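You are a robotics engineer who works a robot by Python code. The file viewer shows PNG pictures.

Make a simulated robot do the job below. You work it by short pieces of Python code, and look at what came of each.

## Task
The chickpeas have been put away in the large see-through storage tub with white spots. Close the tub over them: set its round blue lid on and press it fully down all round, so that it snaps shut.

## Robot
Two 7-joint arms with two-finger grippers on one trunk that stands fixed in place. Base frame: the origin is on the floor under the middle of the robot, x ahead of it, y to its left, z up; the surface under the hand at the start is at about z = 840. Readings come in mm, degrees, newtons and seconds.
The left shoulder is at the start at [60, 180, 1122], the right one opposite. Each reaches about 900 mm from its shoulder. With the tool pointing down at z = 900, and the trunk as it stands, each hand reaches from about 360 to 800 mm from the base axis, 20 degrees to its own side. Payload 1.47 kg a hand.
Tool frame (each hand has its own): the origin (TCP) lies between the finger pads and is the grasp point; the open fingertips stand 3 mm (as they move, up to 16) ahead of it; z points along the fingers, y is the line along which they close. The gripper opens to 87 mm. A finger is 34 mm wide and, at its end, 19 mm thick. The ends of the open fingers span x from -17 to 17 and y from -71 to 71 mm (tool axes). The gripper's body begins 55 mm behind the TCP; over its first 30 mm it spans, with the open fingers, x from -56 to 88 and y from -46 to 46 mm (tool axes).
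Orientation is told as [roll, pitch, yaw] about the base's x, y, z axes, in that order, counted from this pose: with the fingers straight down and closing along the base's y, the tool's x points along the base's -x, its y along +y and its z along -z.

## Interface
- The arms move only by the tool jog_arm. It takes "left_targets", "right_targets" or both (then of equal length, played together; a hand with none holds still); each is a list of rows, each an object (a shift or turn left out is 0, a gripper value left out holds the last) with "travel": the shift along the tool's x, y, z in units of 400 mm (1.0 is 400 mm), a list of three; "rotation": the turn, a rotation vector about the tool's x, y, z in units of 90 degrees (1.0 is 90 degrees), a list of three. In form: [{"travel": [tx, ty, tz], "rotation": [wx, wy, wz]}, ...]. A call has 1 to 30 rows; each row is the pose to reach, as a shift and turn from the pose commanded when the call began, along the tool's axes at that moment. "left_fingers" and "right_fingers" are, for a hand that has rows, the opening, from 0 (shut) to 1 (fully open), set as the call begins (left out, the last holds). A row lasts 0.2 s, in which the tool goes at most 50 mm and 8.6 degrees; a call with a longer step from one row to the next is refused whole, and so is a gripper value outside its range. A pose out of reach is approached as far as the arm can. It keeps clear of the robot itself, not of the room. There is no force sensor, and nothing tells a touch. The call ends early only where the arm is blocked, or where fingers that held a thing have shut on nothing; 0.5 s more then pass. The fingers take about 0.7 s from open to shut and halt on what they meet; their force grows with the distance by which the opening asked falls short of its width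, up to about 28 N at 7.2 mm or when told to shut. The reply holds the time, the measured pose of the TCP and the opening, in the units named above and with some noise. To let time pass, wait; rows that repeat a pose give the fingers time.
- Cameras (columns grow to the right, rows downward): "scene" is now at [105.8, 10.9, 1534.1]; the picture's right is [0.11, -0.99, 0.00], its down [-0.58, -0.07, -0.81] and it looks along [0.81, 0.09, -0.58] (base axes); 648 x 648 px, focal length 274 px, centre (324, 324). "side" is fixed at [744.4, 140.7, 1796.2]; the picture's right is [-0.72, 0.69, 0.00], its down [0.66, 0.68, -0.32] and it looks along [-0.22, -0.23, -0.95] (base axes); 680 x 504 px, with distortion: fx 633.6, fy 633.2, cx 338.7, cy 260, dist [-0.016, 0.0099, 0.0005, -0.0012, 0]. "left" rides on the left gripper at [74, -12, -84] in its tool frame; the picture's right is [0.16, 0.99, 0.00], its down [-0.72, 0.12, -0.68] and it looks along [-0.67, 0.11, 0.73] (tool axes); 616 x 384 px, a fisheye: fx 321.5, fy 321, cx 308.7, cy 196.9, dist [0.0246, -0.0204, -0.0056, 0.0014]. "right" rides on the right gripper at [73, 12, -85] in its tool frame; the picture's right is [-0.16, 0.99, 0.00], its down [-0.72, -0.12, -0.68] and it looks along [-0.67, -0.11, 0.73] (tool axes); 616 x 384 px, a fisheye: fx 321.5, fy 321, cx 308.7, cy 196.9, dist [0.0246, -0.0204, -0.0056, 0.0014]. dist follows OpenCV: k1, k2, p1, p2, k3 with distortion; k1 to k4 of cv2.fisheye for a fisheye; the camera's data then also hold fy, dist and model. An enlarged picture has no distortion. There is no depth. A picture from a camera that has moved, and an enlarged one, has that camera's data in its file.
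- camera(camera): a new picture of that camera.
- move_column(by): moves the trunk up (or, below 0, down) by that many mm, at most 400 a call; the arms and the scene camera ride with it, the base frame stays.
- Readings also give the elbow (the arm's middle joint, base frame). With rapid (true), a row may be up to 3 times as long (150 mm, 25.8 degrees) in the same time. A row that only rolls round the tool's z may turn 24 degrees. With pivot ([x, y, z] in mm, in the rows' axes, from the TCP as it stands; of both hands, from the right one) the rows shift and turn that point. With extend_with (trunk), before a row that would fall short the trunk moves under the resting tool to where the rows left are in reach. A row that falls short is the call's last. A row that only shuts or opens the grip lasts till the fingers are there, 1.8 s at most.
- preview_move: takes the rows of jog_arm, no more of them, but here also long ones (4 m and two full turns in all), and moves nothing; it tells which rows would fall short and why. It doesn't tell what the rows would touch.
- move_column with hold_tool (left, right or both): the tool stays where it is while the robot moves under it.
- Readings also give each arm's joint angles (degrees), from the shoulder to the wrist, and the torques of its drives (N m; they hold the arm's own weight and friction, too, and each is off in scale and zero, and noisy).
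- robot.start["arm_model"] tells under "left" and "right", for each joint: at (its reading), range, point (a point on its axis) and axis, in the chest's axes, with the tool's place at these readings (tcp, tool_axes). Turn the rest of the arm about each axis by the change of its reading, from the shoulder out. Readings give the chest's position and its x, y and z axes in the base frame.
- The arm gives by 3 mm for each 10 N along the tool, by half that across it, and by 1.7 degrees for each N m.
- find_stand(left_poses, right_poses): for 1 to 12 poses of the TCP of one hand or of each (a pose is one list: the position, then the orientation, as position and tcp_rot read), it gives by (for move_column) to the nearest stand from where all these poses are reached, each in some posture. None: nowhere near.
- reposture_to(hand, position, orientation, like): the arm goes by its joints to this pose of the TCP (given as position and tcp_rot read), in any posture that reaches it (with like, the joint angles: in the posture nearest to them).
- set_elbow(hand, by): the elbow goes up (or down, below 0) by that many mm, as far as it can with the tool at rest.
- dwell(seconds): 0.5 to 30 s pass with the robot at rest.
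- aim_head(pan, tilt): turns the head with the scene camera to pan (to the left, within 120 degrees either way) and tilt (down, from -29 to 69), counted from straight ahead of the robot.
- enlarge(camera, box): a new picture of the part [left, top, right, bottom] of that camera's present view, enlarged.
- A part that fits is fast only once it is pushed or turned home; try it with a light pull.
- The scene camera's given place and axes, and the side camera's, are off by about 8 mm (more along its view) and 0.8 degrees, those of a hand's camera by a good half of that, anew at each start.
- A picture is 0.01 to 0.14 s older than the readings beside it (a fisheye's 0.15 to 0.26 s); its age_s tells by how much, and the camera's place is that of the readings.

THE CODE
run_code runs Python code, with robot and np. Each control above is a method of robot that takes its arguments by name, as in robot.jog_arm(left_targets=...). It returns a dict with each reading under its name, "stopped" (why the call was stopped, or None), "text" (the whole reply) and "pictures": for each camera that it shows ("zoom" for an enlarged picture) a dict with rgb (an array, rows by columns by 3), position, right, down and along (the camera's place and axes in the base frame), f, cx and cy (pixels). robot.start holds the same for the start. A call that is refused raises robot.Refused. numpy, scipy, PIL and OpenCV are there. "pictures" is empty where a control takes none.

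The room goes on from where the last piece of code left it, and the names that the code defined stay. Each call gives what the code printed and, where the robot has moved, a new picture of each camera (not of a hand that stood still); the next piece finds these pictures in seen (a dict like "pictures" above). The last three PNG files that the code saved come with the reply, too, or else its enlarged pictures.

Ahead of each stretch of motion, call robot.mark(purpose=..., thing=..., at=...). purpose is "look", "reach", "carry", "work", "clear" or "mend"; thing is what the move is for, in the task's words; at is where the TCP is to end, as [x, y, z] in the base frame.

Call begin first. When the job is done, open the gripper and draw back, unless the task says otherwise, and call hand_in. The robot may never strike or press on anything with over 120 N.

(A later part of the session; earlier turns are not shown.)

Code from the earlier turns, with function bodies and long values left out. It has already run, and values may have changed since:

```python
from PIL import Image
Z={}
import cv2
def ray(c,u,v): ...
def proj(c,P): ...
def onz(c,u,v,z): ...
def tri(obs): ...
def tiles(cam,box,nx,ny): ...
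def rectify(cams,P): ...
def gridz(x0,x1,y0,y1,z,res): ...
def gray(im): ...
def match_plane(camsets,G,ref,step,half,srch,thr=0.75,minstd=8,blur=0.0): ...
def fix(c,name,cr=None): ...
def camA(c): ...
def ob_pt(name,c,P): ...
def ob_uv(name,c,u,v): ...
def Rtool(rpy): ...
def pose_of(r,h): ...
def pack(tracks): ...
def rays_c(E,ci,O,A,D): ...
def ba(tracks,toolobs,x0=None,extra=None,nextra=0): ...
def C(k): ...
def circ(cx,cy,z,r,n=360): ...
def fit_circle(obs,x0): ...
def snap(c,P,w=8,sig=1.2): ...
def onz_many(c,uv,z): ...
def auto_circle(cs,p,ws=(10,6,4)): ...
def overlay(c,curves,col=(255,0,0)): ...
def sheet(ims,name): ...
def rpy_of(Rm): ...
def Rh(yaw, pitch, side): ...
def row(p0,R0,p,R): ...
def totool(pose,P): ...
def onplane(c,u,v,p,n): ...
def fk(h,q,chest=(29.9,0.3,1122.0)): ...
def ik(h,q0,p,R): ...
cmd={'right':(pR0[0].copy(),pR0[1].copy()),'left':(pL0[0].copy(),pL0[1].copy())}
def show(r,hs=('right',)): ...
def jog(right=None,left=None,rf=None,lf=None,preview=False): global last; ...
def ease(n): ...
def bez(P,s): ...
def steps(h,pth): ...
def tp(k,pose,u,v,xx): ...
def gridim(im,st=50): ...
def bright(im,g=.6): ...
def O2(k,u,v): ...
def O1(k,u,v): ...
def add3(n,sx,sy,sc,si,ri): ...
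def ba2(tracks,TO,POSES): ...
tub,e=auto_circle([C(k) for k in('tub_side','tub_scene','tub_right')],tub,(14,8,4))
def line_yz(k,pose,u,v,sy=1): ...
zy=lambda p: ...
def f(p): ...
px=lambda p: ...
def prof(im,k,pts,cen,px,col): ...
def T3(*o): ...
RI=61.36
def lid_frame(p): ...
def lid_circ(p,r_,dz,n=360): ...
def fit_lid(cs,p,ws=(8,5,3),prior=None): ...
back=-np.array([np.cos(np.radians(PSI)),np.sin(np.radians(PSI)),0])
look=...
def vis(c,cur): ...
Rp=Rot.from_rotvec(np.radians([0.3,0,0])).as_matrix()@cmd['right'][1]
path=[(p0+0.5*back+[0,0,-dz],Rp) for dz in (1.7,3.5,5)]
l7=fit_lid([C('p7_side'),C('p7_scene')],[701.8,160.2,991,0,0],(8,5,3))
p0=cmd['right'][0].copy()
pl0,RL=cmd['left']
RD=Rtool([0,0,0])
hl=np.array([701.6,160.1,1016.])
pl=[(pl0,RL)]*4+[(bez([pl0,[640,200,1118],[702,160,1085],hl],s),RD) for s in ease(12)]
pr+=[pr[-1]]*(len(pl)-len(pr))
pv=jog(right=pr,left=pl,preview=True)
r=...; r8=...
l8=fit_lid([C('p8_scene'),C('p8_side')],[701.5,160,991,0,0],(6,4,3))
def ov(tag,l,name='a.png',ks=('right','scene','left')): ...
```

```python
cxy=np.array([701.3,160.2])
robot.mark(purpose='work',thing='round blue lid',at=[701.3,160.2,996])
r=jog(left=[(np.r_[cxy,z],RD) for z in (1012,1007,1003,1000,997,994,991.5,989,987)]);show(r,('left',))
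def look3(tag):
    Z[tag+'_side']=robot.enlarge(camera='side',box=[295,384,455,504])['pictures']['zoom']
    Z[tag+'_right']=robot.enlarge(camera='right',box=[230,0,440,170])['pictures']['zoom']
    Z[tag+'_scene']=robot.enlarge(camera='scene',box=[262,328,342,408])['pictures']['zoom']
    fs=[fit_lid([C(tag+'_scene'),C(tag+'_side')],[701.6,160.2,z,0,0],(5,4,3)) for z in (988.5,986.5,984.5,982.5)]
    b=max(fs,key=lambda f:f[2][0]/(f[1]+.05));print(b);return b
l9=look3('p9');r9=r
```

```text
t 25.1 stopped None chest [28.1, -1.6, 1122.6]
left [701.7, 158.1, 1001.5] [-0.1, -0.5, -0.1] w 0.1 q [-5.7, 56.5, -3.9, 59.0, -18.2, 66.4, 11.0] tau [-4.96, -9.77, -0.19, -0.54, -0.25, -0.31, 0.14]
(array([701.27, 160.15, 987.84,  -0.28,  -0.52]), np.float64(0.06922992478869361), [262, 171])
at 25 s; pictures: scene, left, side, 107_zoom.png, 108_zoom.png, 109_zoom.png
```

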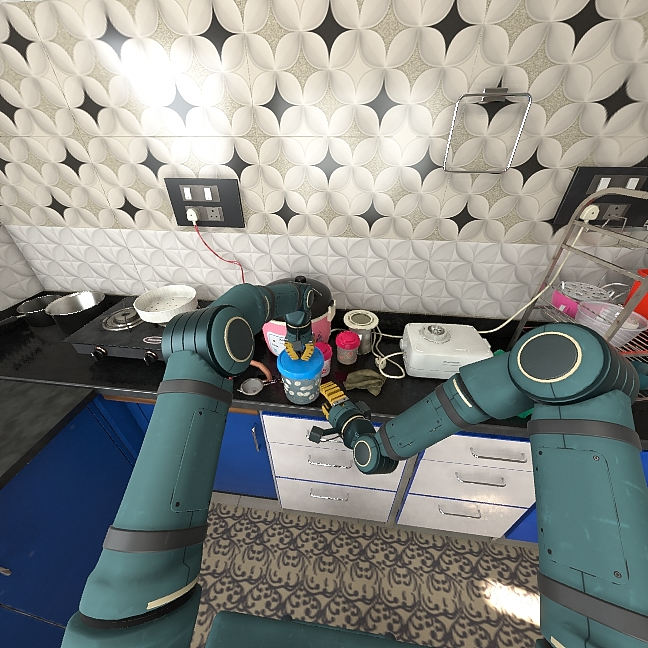

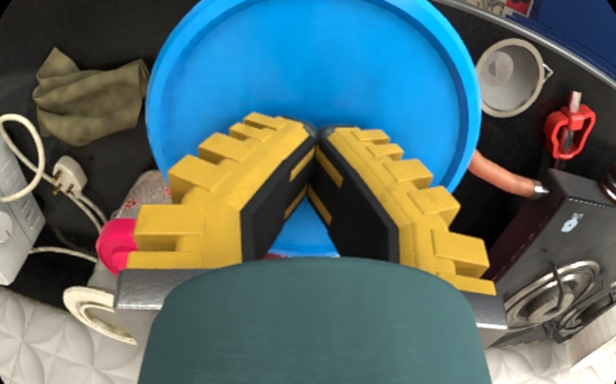

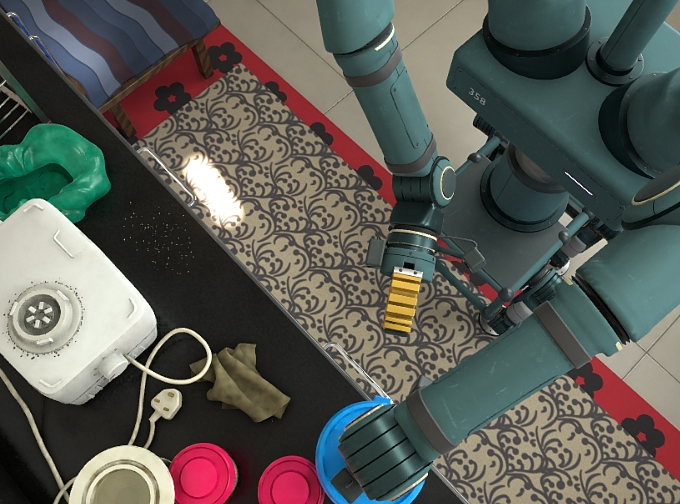

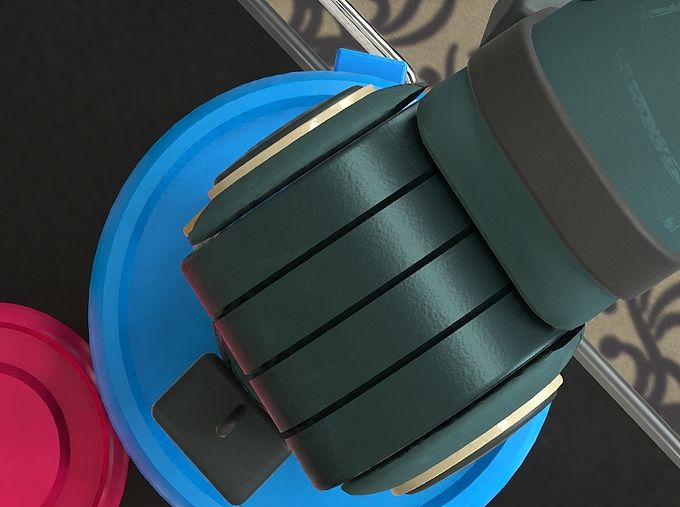

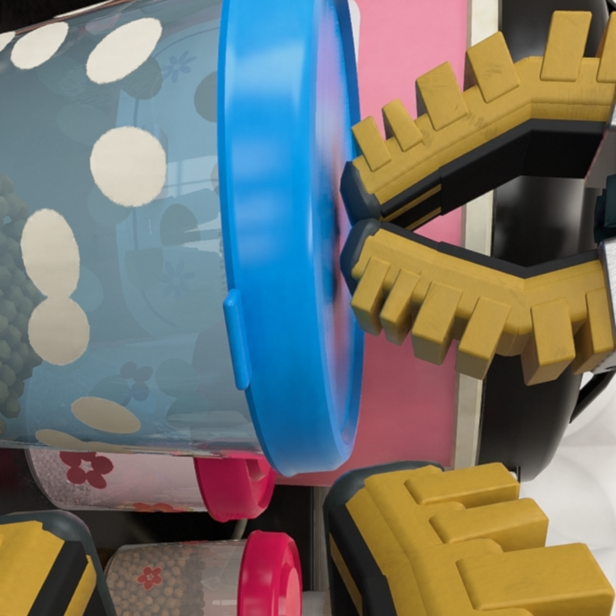

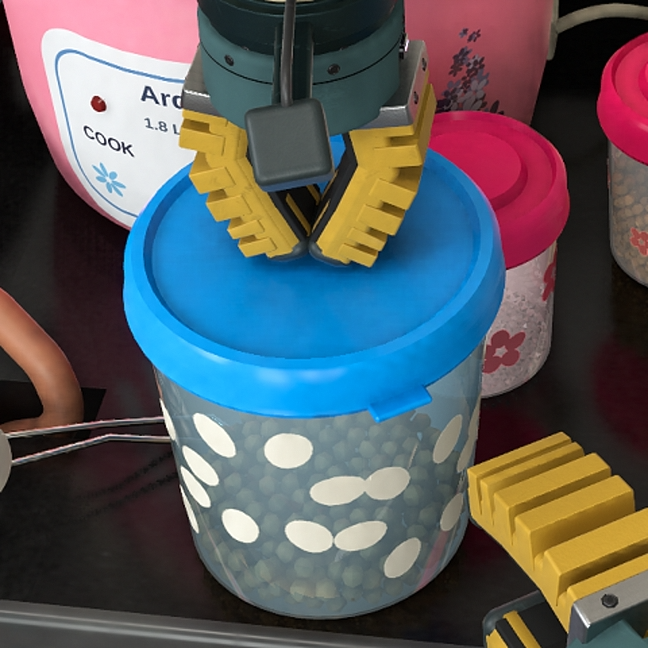

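```python
def jac(h,q):
    q=np.array(q,float);p=fk(h,q)[0]
    return np.array([(fk(h,q+np.eye(7)[i]*.01)[0]-p)/np.radians(.01)/1000 for i in range(7)])
def force(r,r0,h='left'):
    J=jac(h,r[h+'_joint angles']);dt=np.array(r[h+'_joint torques'])-np.array(r0[h+'_joint torques'])
    return np.linalg.lstsq(J,dt,rcond=None)[0],(dt/J[:,2])[:4]
print(force(r9,r8))
def shift(a,b,u,v,h=18,s=22):
    A=Z[a]['rgb'].astype(np.float32);B=Z[b]['rgb'].astype(np.float32)
    m=cv2.matchTemplate(B[v-h-s:v+h+s+1,u-h-s:u+h+s+1],A[v-h:v+h+1,u-h:u+h+1],cv2.TM_CCOEFF_NORMED)
    i,j=np.unravel_index(m[1:-1,1:-1].argmax(),(2*s-1,2*s-1));i+=1;j+=1
    di=.5*(m[i-1,j]-m[i+1,j])/(m[i-1,j]-2*m[i,j]+m[i+1,j]);dj=.5*(m[i,j-1]-m[i,j+1])/(m[i,j-1]-2*m[i,j]+m[i,j+1])
    return np.array([j-s+dj,i-s+di])
def rel(tag):
    print('right: tab',shift('p8_right',tag+'_right',238,292),'spots',shift('p8_right',tag+'_right',130,165,45),shift('p8_right',tag+'_right',107,415,36),'px/mm',Z['p8_right']['f']/165)
    print('scene: tab',shift('p8_scene',tag+'_scene',412,394,14),'spots',shift('p8_scene',tag+'_scene',288,451,26),shift('p8_scene',tag+'_scene',403,555,22),'jar',shift('p8_scene',tag+'_scene',510,350,18))
rel('p9')
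Z['sh_right']=robot.enlarge(camera='right',box=[280,90,370,150])['pictures']['zoom']
Z['sh_scene']=robot.enlarge(camera='scene',box=[272,358,302,388])['pictures']['zoom']
cs=[circ(tub[0],tub[1],z,65,360) for z in (967,963)]
sheet([bright(Z['sh_right']['rgb'],.8),bright(Z['sh_scene']['rgb'],.6)],'a.png')
def crop(c,l,t,r_,b,s):
    d=dict(c);d['rgb']=cv2.resize(bright(c['rgb'][t:b,l:r_],.7),None,fx=s,fy=s,interpolation=cv2.INTER_CUBIC);d['f']=c['f']*s;d['cx']=(c['cx']-l)*s;d['cy']=(c['cy']-t)*s;return d
ims=[]
for c in (crop(C('rim_scene'),50,180,130,340,5),crop(C('rim_scene'),530,160,610,320,5),crop(C('p6_right'),270,470,350,600,6)):
    d=dict(c);d['rgb']=overlay(c,[cs[0][::4]]);ims+= [c['rgb'],overlay(d,[cs[1][::4]],(0,255,0))]
sheet(ims[:4],'b.png')
```

```text
(array([ -2.66,   1.51, -23.7 ]), array([-31.62, -22.89, -19.23, -28.25]))
right: tab [-5.93  0.62] spots [-1.59  1.28] [-0.97 -0.42] px/mm 4.764242424242425
scene: tab [-0.5   1.63] spots [ 0.13 -0.46] [-0.28 -0.43] jar [-0.13  0.27]
at 25 s; pictures: a.png, b.png
```

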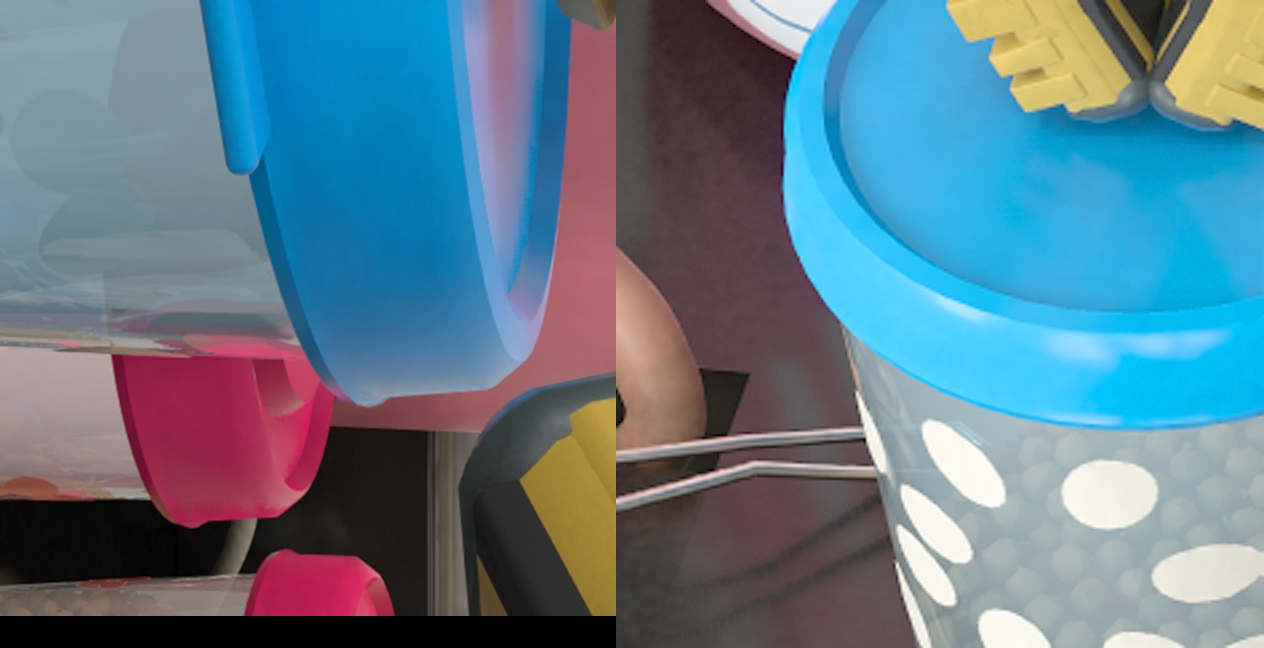

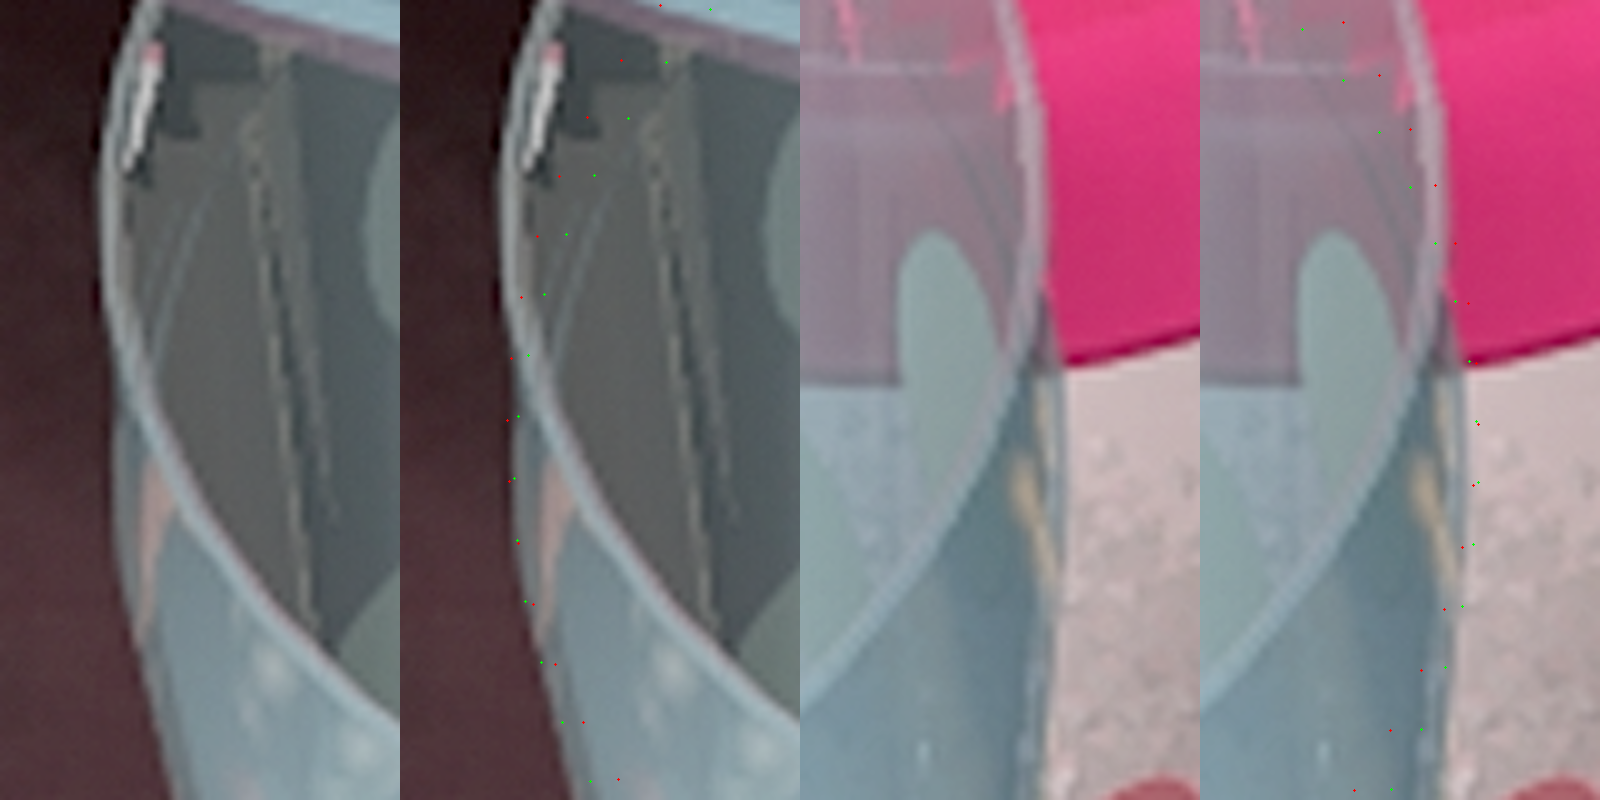

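```python
print(r8['chest axes'],r9['chest axes'])
robot.mark(purpose='work',thing='round blue lid',at=[701.3,160.2,997])
r=jog(left=[(np.r_[cxy,z],RD) for z in (985,982.5,980,977.5,975.5,974)]);show(r,('left',))
l10=look3('p10');r10=r;print(force(r10,r8));rel('p10')
```

```text
[[1.0, 0.0, 0.0], [0.0, 1.0, 0.0], [0.0, 0.0, 1.0]] [[1.0, 0.0, 0.0017], [0.0, 1.0, 0.0004], [-0.0017, -0.0004, 1.0]]
t 26.6 stopped None chest [27.8, -0.9, 1122.8]
left [701.5, 159.6, 1000.6] [0.0, -0.6, -0.1] w 0.1 q [-5.6, 56.8, -4.0, 58.8, -18.2, 66.2, 11.0] tau [0.77, 3.66, -0.78, 9.03, 0.37, 0.02, 0.1]
(array([701.26, 160.03, 986.12,  -0.06,  -0.15]), np.float64(0.07042620793270515), [255, 172])
(array([ -9.65,   1.23, -45.3 ]), array([-57.48, -45.06, -26.1 , -59.12]))
right: tab [-13.3    1.06] spots [-2.34  2.33] [-1.75 -1.34] px/mm 4.764242424242425
scene: tab [-0.45  4.59] spots [ 0.23 -0.46] [ 0.1  -0.65] jar [-0.29  0.26]
at 27 s; pictures: scene, side, 114_zoom.png, 115_zoom.png, 116_zoom.png
```

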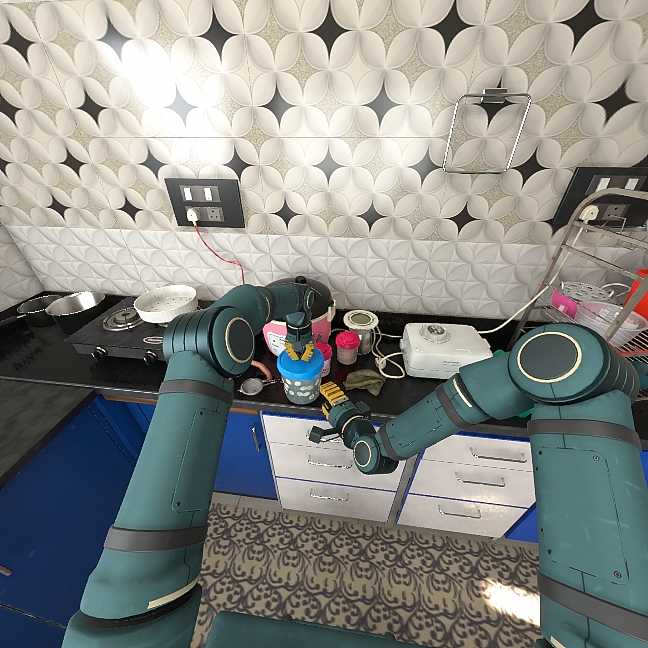

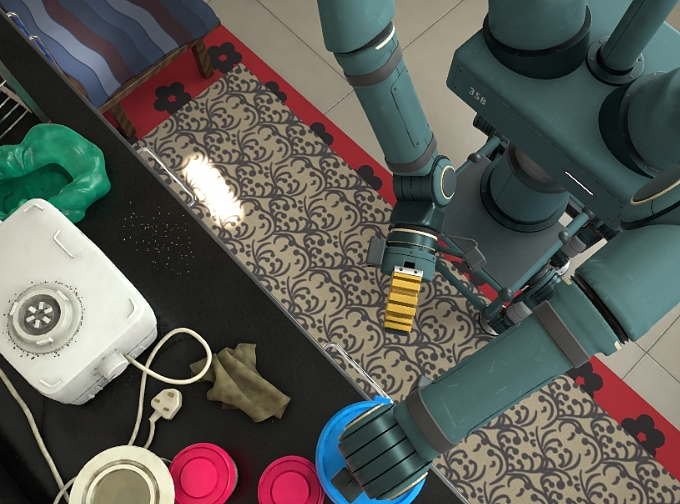

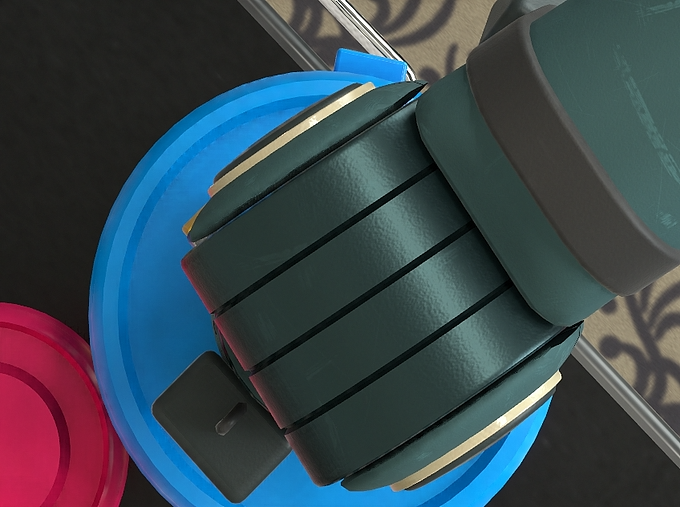

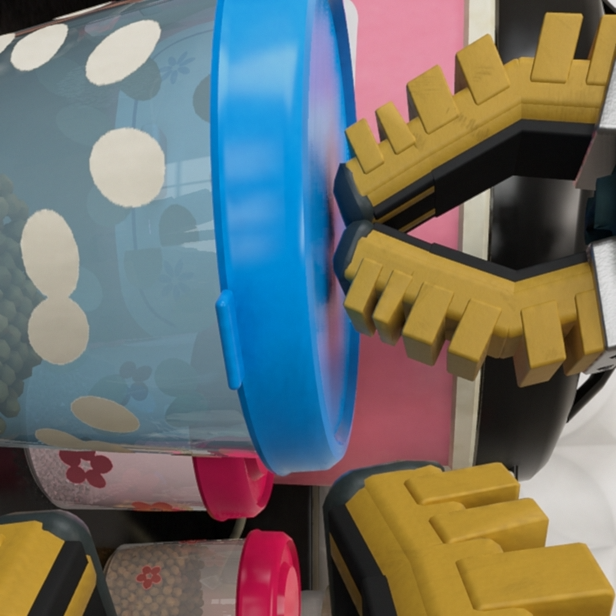

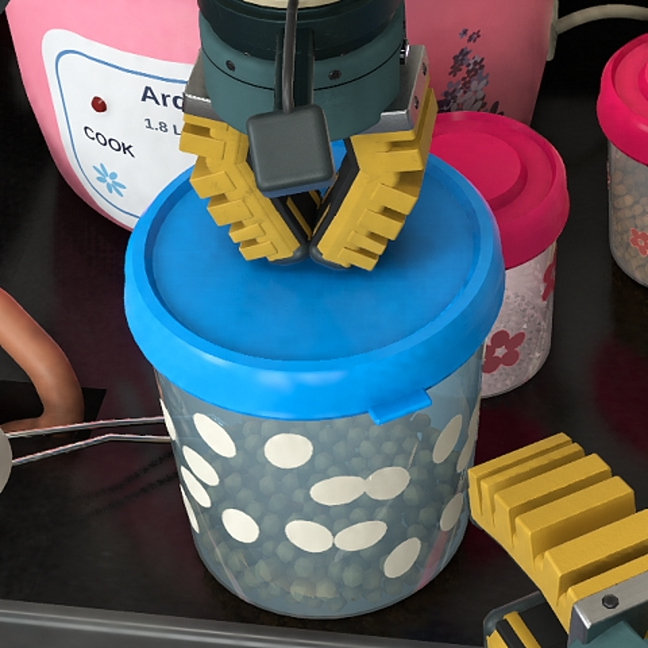

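```python
r=jog(left=[(np.r_[cxy,z],RD) for z in (972,970,968)]);show(r,('left',))
l11=look3('p11');r11=r;print(force(r11,r8));rel('p11')
```

```text
t 27.3 stopped None chest [26.1, -1.5, 1122.6]
left [701.5, 159.6, 1000.5] [-0.2, -0.6, 0.0] w 0.1 q [-5.6, 57.0, -4.0, 58.5, -18.2, 66.3, 10.9] tau [3.19, 8.87, -1.43, 11.99, 0.35, -0.22, 0.19]
(array([701.27, 160.  , 986.07,  -0.06,  -0.11]), np.float64(0.07184664221386328), [253, 172])
(array([ -9.65,   1.6 , -54.21]), array([-68.34, -53.6 , -33.64, -68.63]))
right: tab [-14.83   1.4 ] spots [-2.89  2.72] [-2.17 -1.21] px/mm 4.764242424242425
scene: tab [0.47 4.45] spots [ 0.52 -0.78] [ 0.08 -0.81] jar [-0.74  0.78]
at 27 s; pictures: scene, side, 119_zoom.png, 120_zoom.png, 121_zoom.png
```

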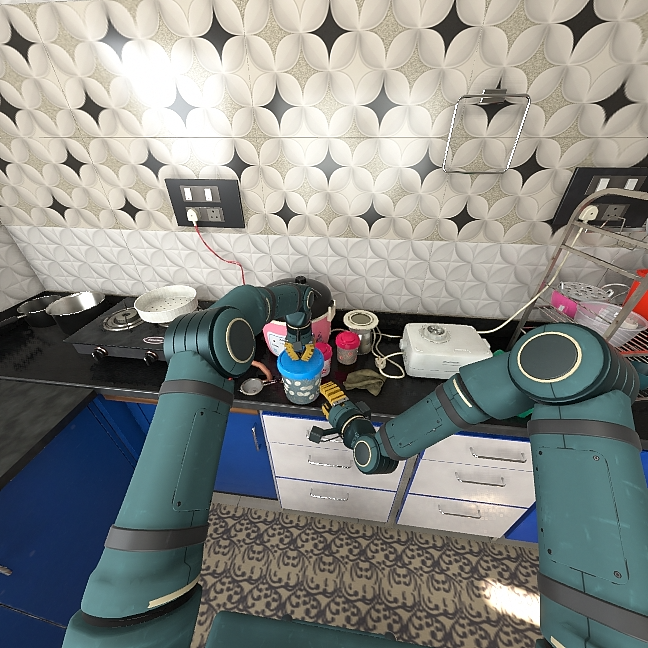

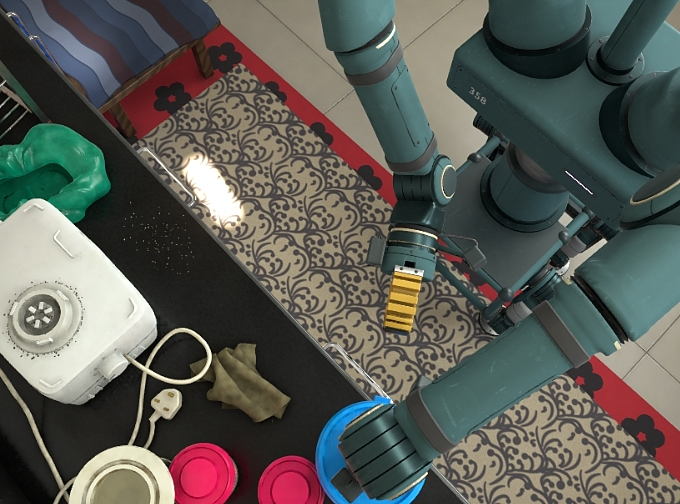

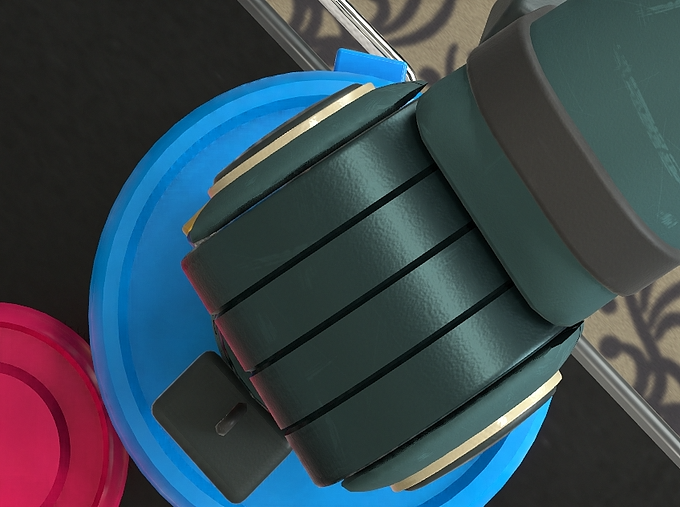

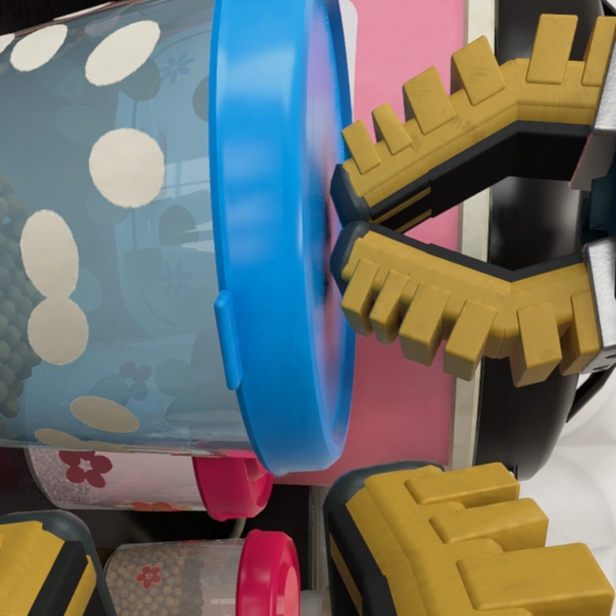

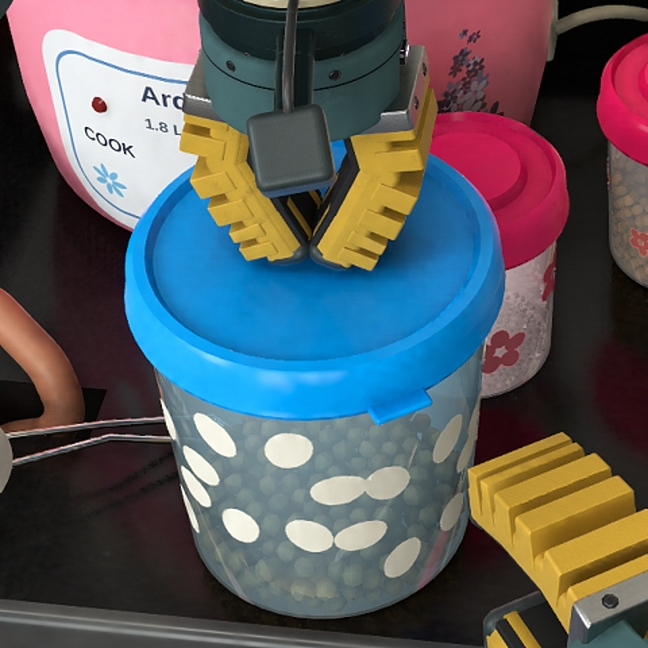

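```python
robot.mark(purpose='clear',thing='round blue lid',at=[701.3,160.2,1025])
r=jog(left=[(np.r_[cxy,z],RD) for z in (973,982,992,1002,1012,1020,1025)]);show(r,('left','right'))
l12=look3('p12');r12=r;rel('p12');ov('p12',l12[0],ks=('right','scene','side'))
```

```text
t 29.1 stopped None chest [29.0, 0.4, 1120.7]
left [701.9, 159.4, 1027.6] [0.0, 0.1, 0.0] w 0.1 q [-6.5, 54.9, -4.0, 57.6, -17.8, 70.0, 10.6] tau [-12.2, -23.48, 1.7, -9.96, 0.01, 0.11, 0.16]
right [561.4, 61.6, 984.0] [77.9, 0.4, -55.3] w 34.1 q [1.5, 53.7, 18.0, 126.1, -13.9, -61.5, 57.7] tau [-7.02, -23.74, 5.91, -2.49, -0.81, -0.66, -0.02]
(array([701.4 , 160.06, 986.17,  -0.1 ,   0.  ]), np.float64(0.0752579741100945), [273, 152])
right: tab [-10.19   0.55] spots [-0.27  0.04] [-0.04 -0.18] px/mm 4.764242424242425
scene: tab [0.18 5.08] spots [-0.03  0.11] [0.02 0.03] jar [-0.06  0.04]
at 29 s; pictures: scene, right, left, side, a.png
```

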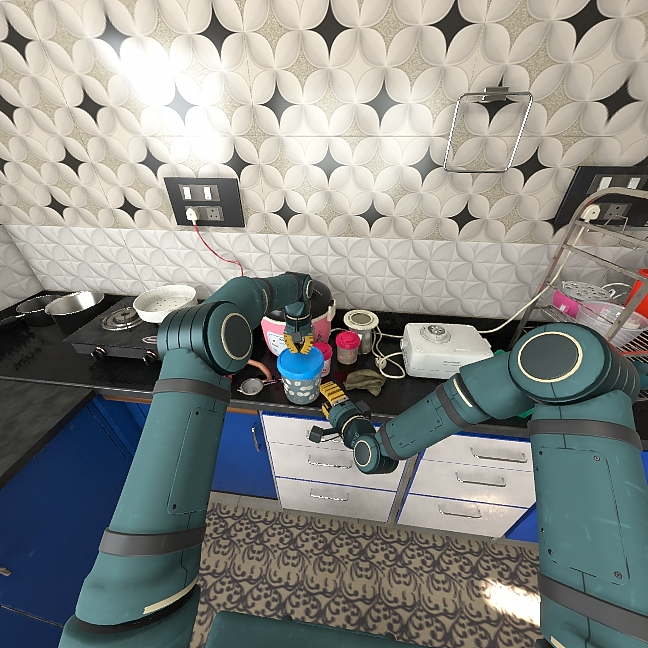

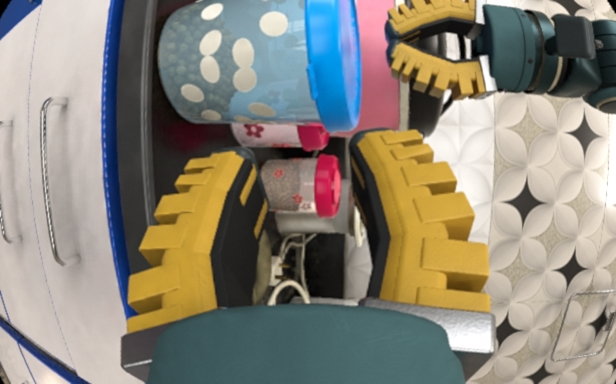

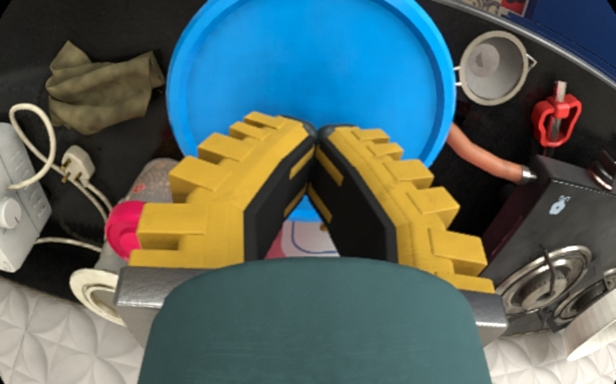

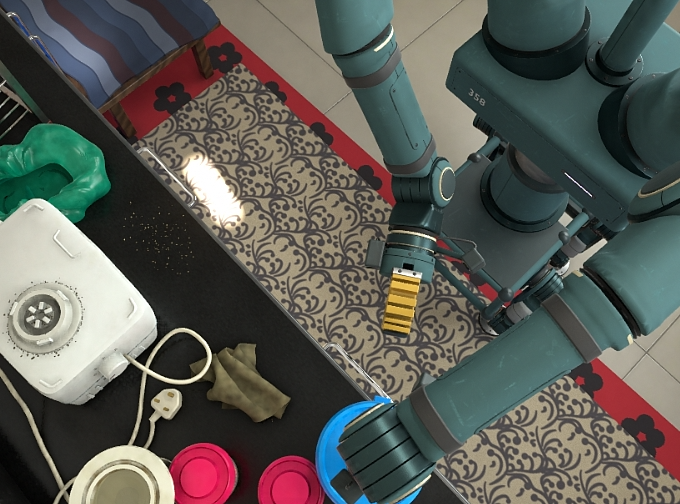

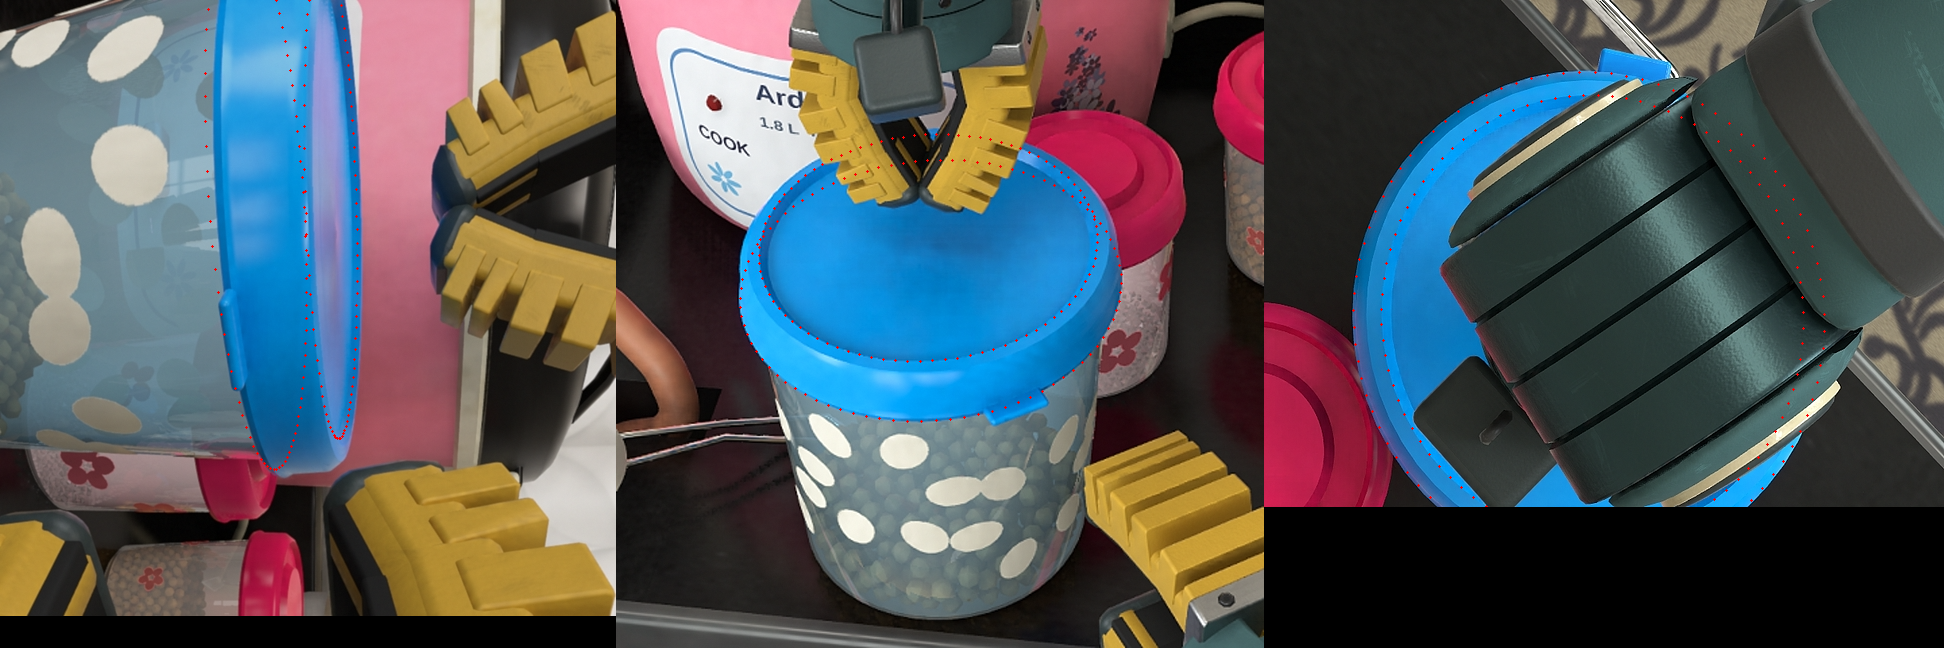

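```python
p0=cmd['right'][0].copy()
pt=np.array([701.4,160.1,978.5])+77.2*back
robot.mark(purpose='work',thing='round blue lid',at=[float(pt[0]),float(pt[1]),987.2])
path=[]
for s in ease(7):
    p=p0+(pt-p0)*s;p[2]=p0[2]+(pt[2]-p0[2])*min(1,s/.6);path.append((p,Rp))
path+=[(np.r_[pt[:2],z],Rp) for z in (980.5,983,985.3,987.2)]
r=jog(right=path);show(r)
l13=look3('p13');r13=r
print('lid',l13[0]-l12[0])
print('spots',[shift('p12_scene','p13_scene',u,v,24) for u,v in ((288,451),(214,436),(240,526))],'cooker',shift('p12_scene','p13_scene',112,170,30))
```

```text
t 31.6 stopped None chest [29.0, 0.5, 1120.7]
right [638.6, 115.6, 988.1] [77.9, 0.4, -55.3] w 34.1 q [-3.0, 59.9, 19.2, 108.0, -10.7, -50.2, 57.5] tau [-7.65, -28.07, 6.55, -3.43, -0.62, -0.61, 0.01]
(array([701.39, 160.06, 986.21,  -0.12,  -0.  ]), np.float64(0.06798747409510497), [230, 145])
lid [-0.01  0.    0.04 -0.01 -0.01]
spots [array([ 0.15, -0.01]), array([ 0.15, -0.12]), array([ 0.14, -0.08])] cooker [ 0.11 -0.11]
at 32 s; pictures: scene, right, side, 129_zoom.png, 130_zoom.png, 131_zoom.png
```

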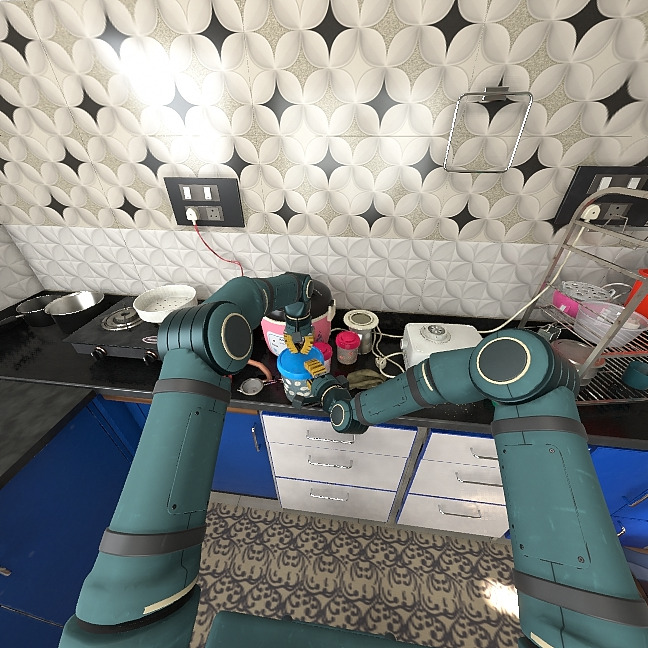

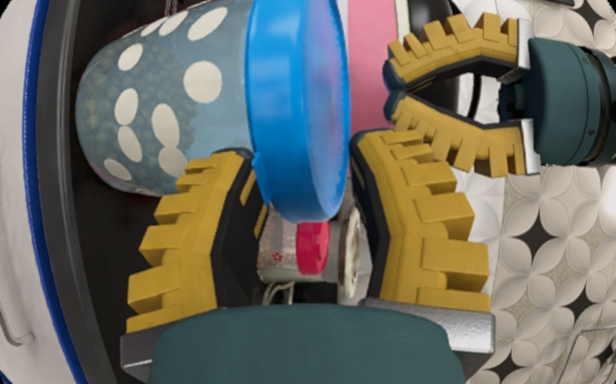

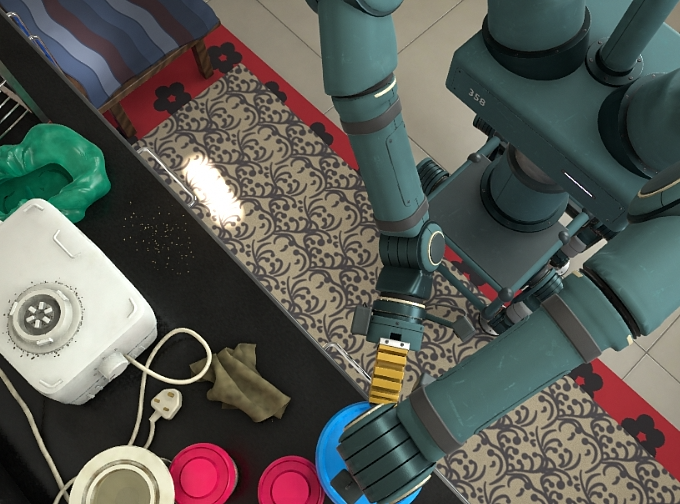

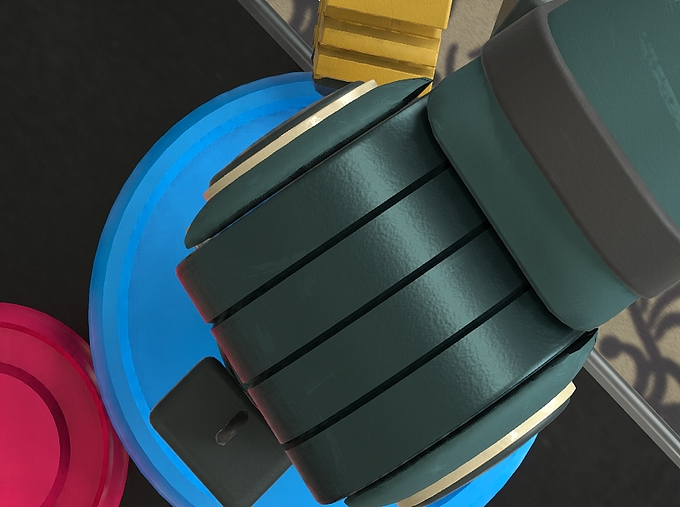

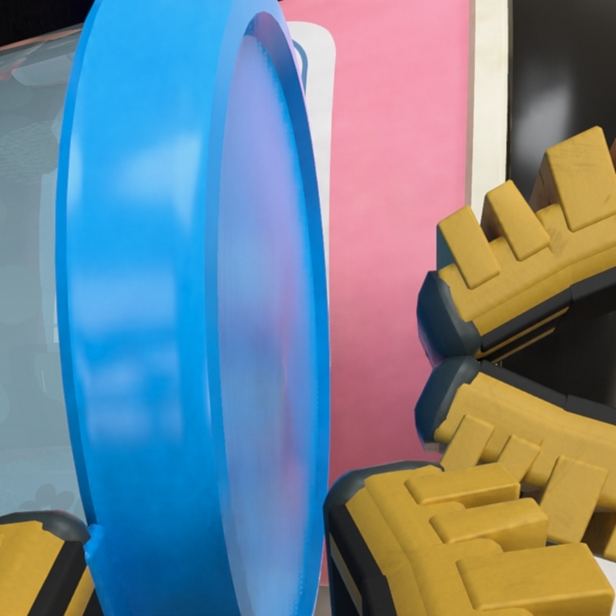

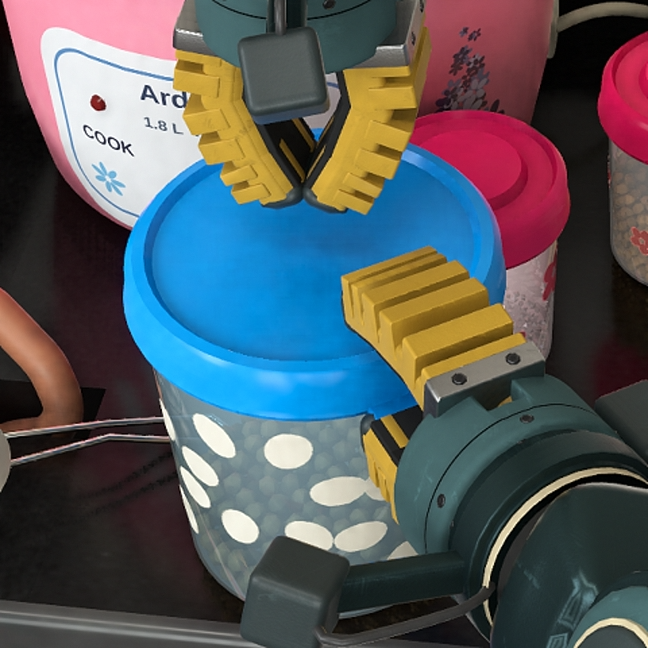

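```python
Z['p13a_right']=robot.enlarge(camera='right',box=[200,120,310,240])['pictures']['zoom']
Image.fromarray(cv2.resize(bright(Z['p13a_right']['rgb'],.7),None,fx=2,fy=2)).save('c.png')
print('finger shift',shift('p12_right','p13_right',45,545,20,10))
p13=pose_of(r13,'right')
Z['p13b_right']=robot.enlarge(camera='right',box=[210,70,410,240])['pictures']['zoom']
sheet([Z['p2_right']['rgb'],Z['p13b_right']['rgb']],'b.png')
```

```text
finger shift [ 0.01 -0.04]
at 32 s; pictures: c.png, b.png
```

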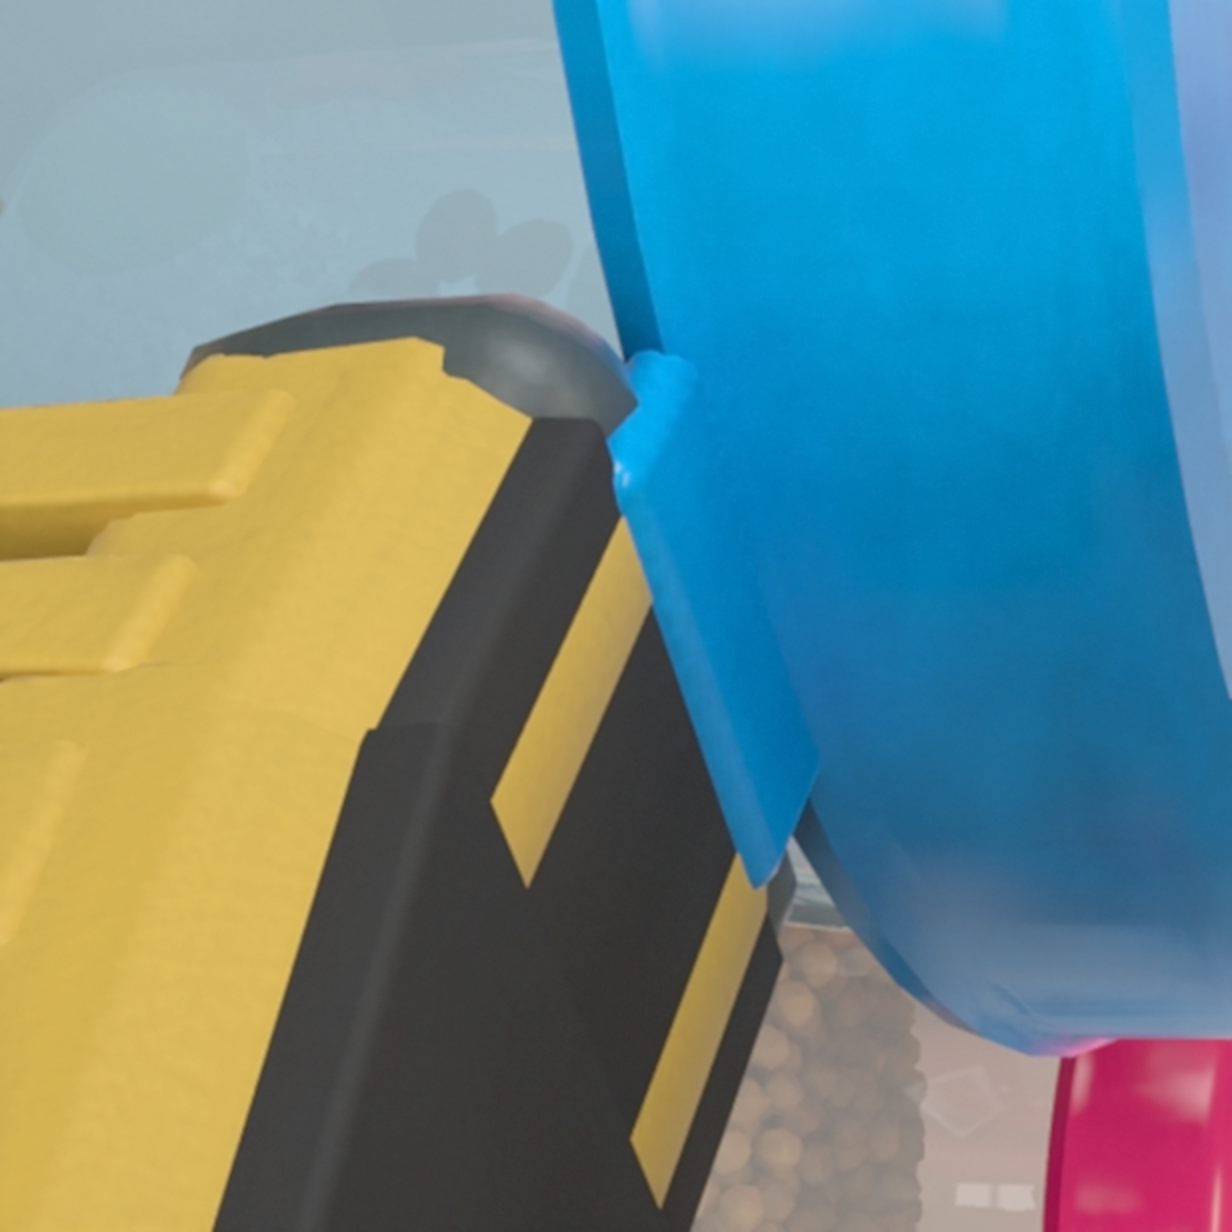

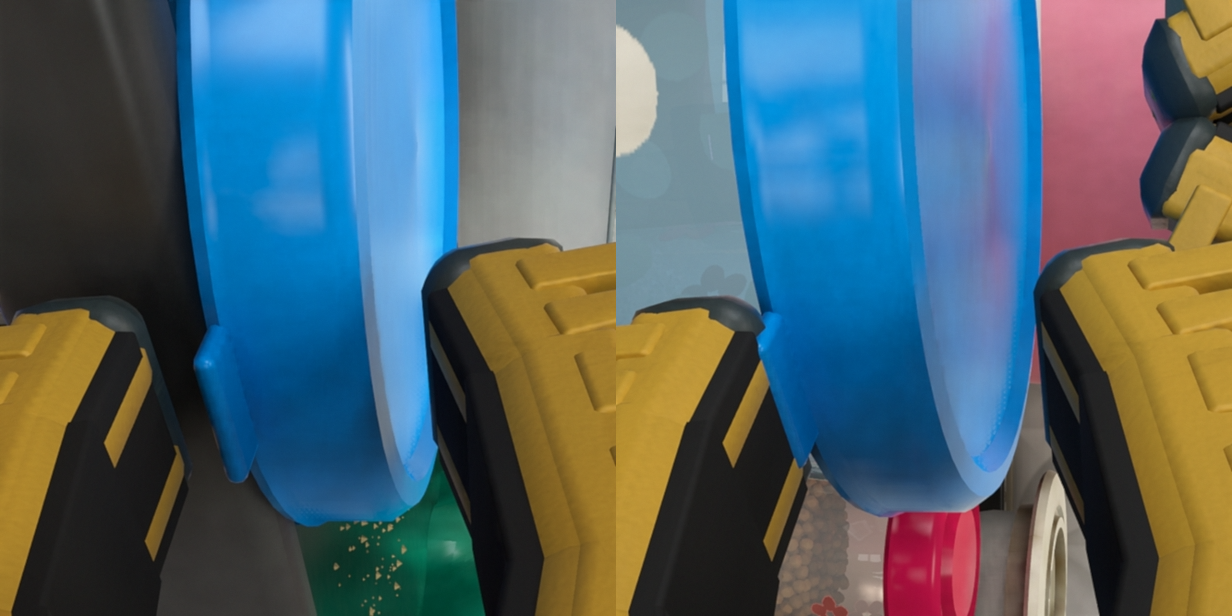

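```python
p0=cmd['right'][0].copy()
path=[(p0-a*back+[0,0,dz],Rp) for a,dz in ((0.7,-2),(2.7,-1.8),(2.7,0.4),(2.7,2.5))]
robot.mark(purpose='work',thing='round blue lid',at=[float(v) for v in path[-1][0]])
r=jog(right=path);show(r)
l14=look3('p14');r14=r
l14=max([fit_lid([C('p14_scene'),C('p14_side')],l12[0]+k*np.array([1.0,.7,.5,.28,-.4]),(5,4,3)) for k in (0,1,2,3)],key=lambda f:sum(f[2])/(f[1]+.05));print(l14)
print('lid',l14[0]-l12[0])
print('spots',[shift('p12_scene','p14_scene',u,v,24) for u,v in ((288,451),(214,436),(240,526))],'cooker',shift('p12_scene','p14_scene',100,160,26))
```

```text
t 32.8 stopped None chest [29.0, 0.6, 1120.7]
right [639.6, 117.1, 990.2] [77.9, 0.4, -55.3] w 34.7 q [-3.4, 59.7, 19.3, 107.7, -10.1, -49.8, 57.3] tau [-7.8, -29.21, 6.86, -3.84, -0.74, -0.84, -0.01]
(array([702.85, 161.42, 986.83,  -0.55,   0.57]), np.float64(0.07235234901568077), [230, 148])
(array([702.85, 161.42, 986.82,  -0.53,   0.6 ]), np.float64(0.07145890459619864), [230, 148])
lid [ 1.45  1.35  0.65 -0.42  0.6 ]
spots [array([-2.95, -5.14]), array([-2.89, -4.93]), array([-1.7, -3.5])] cooker [ 0.21 -0.24]
at 33 s; pictures: scene, right, side, 136_zoom.png, 137_zoom.png, 138_zoom.png
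```

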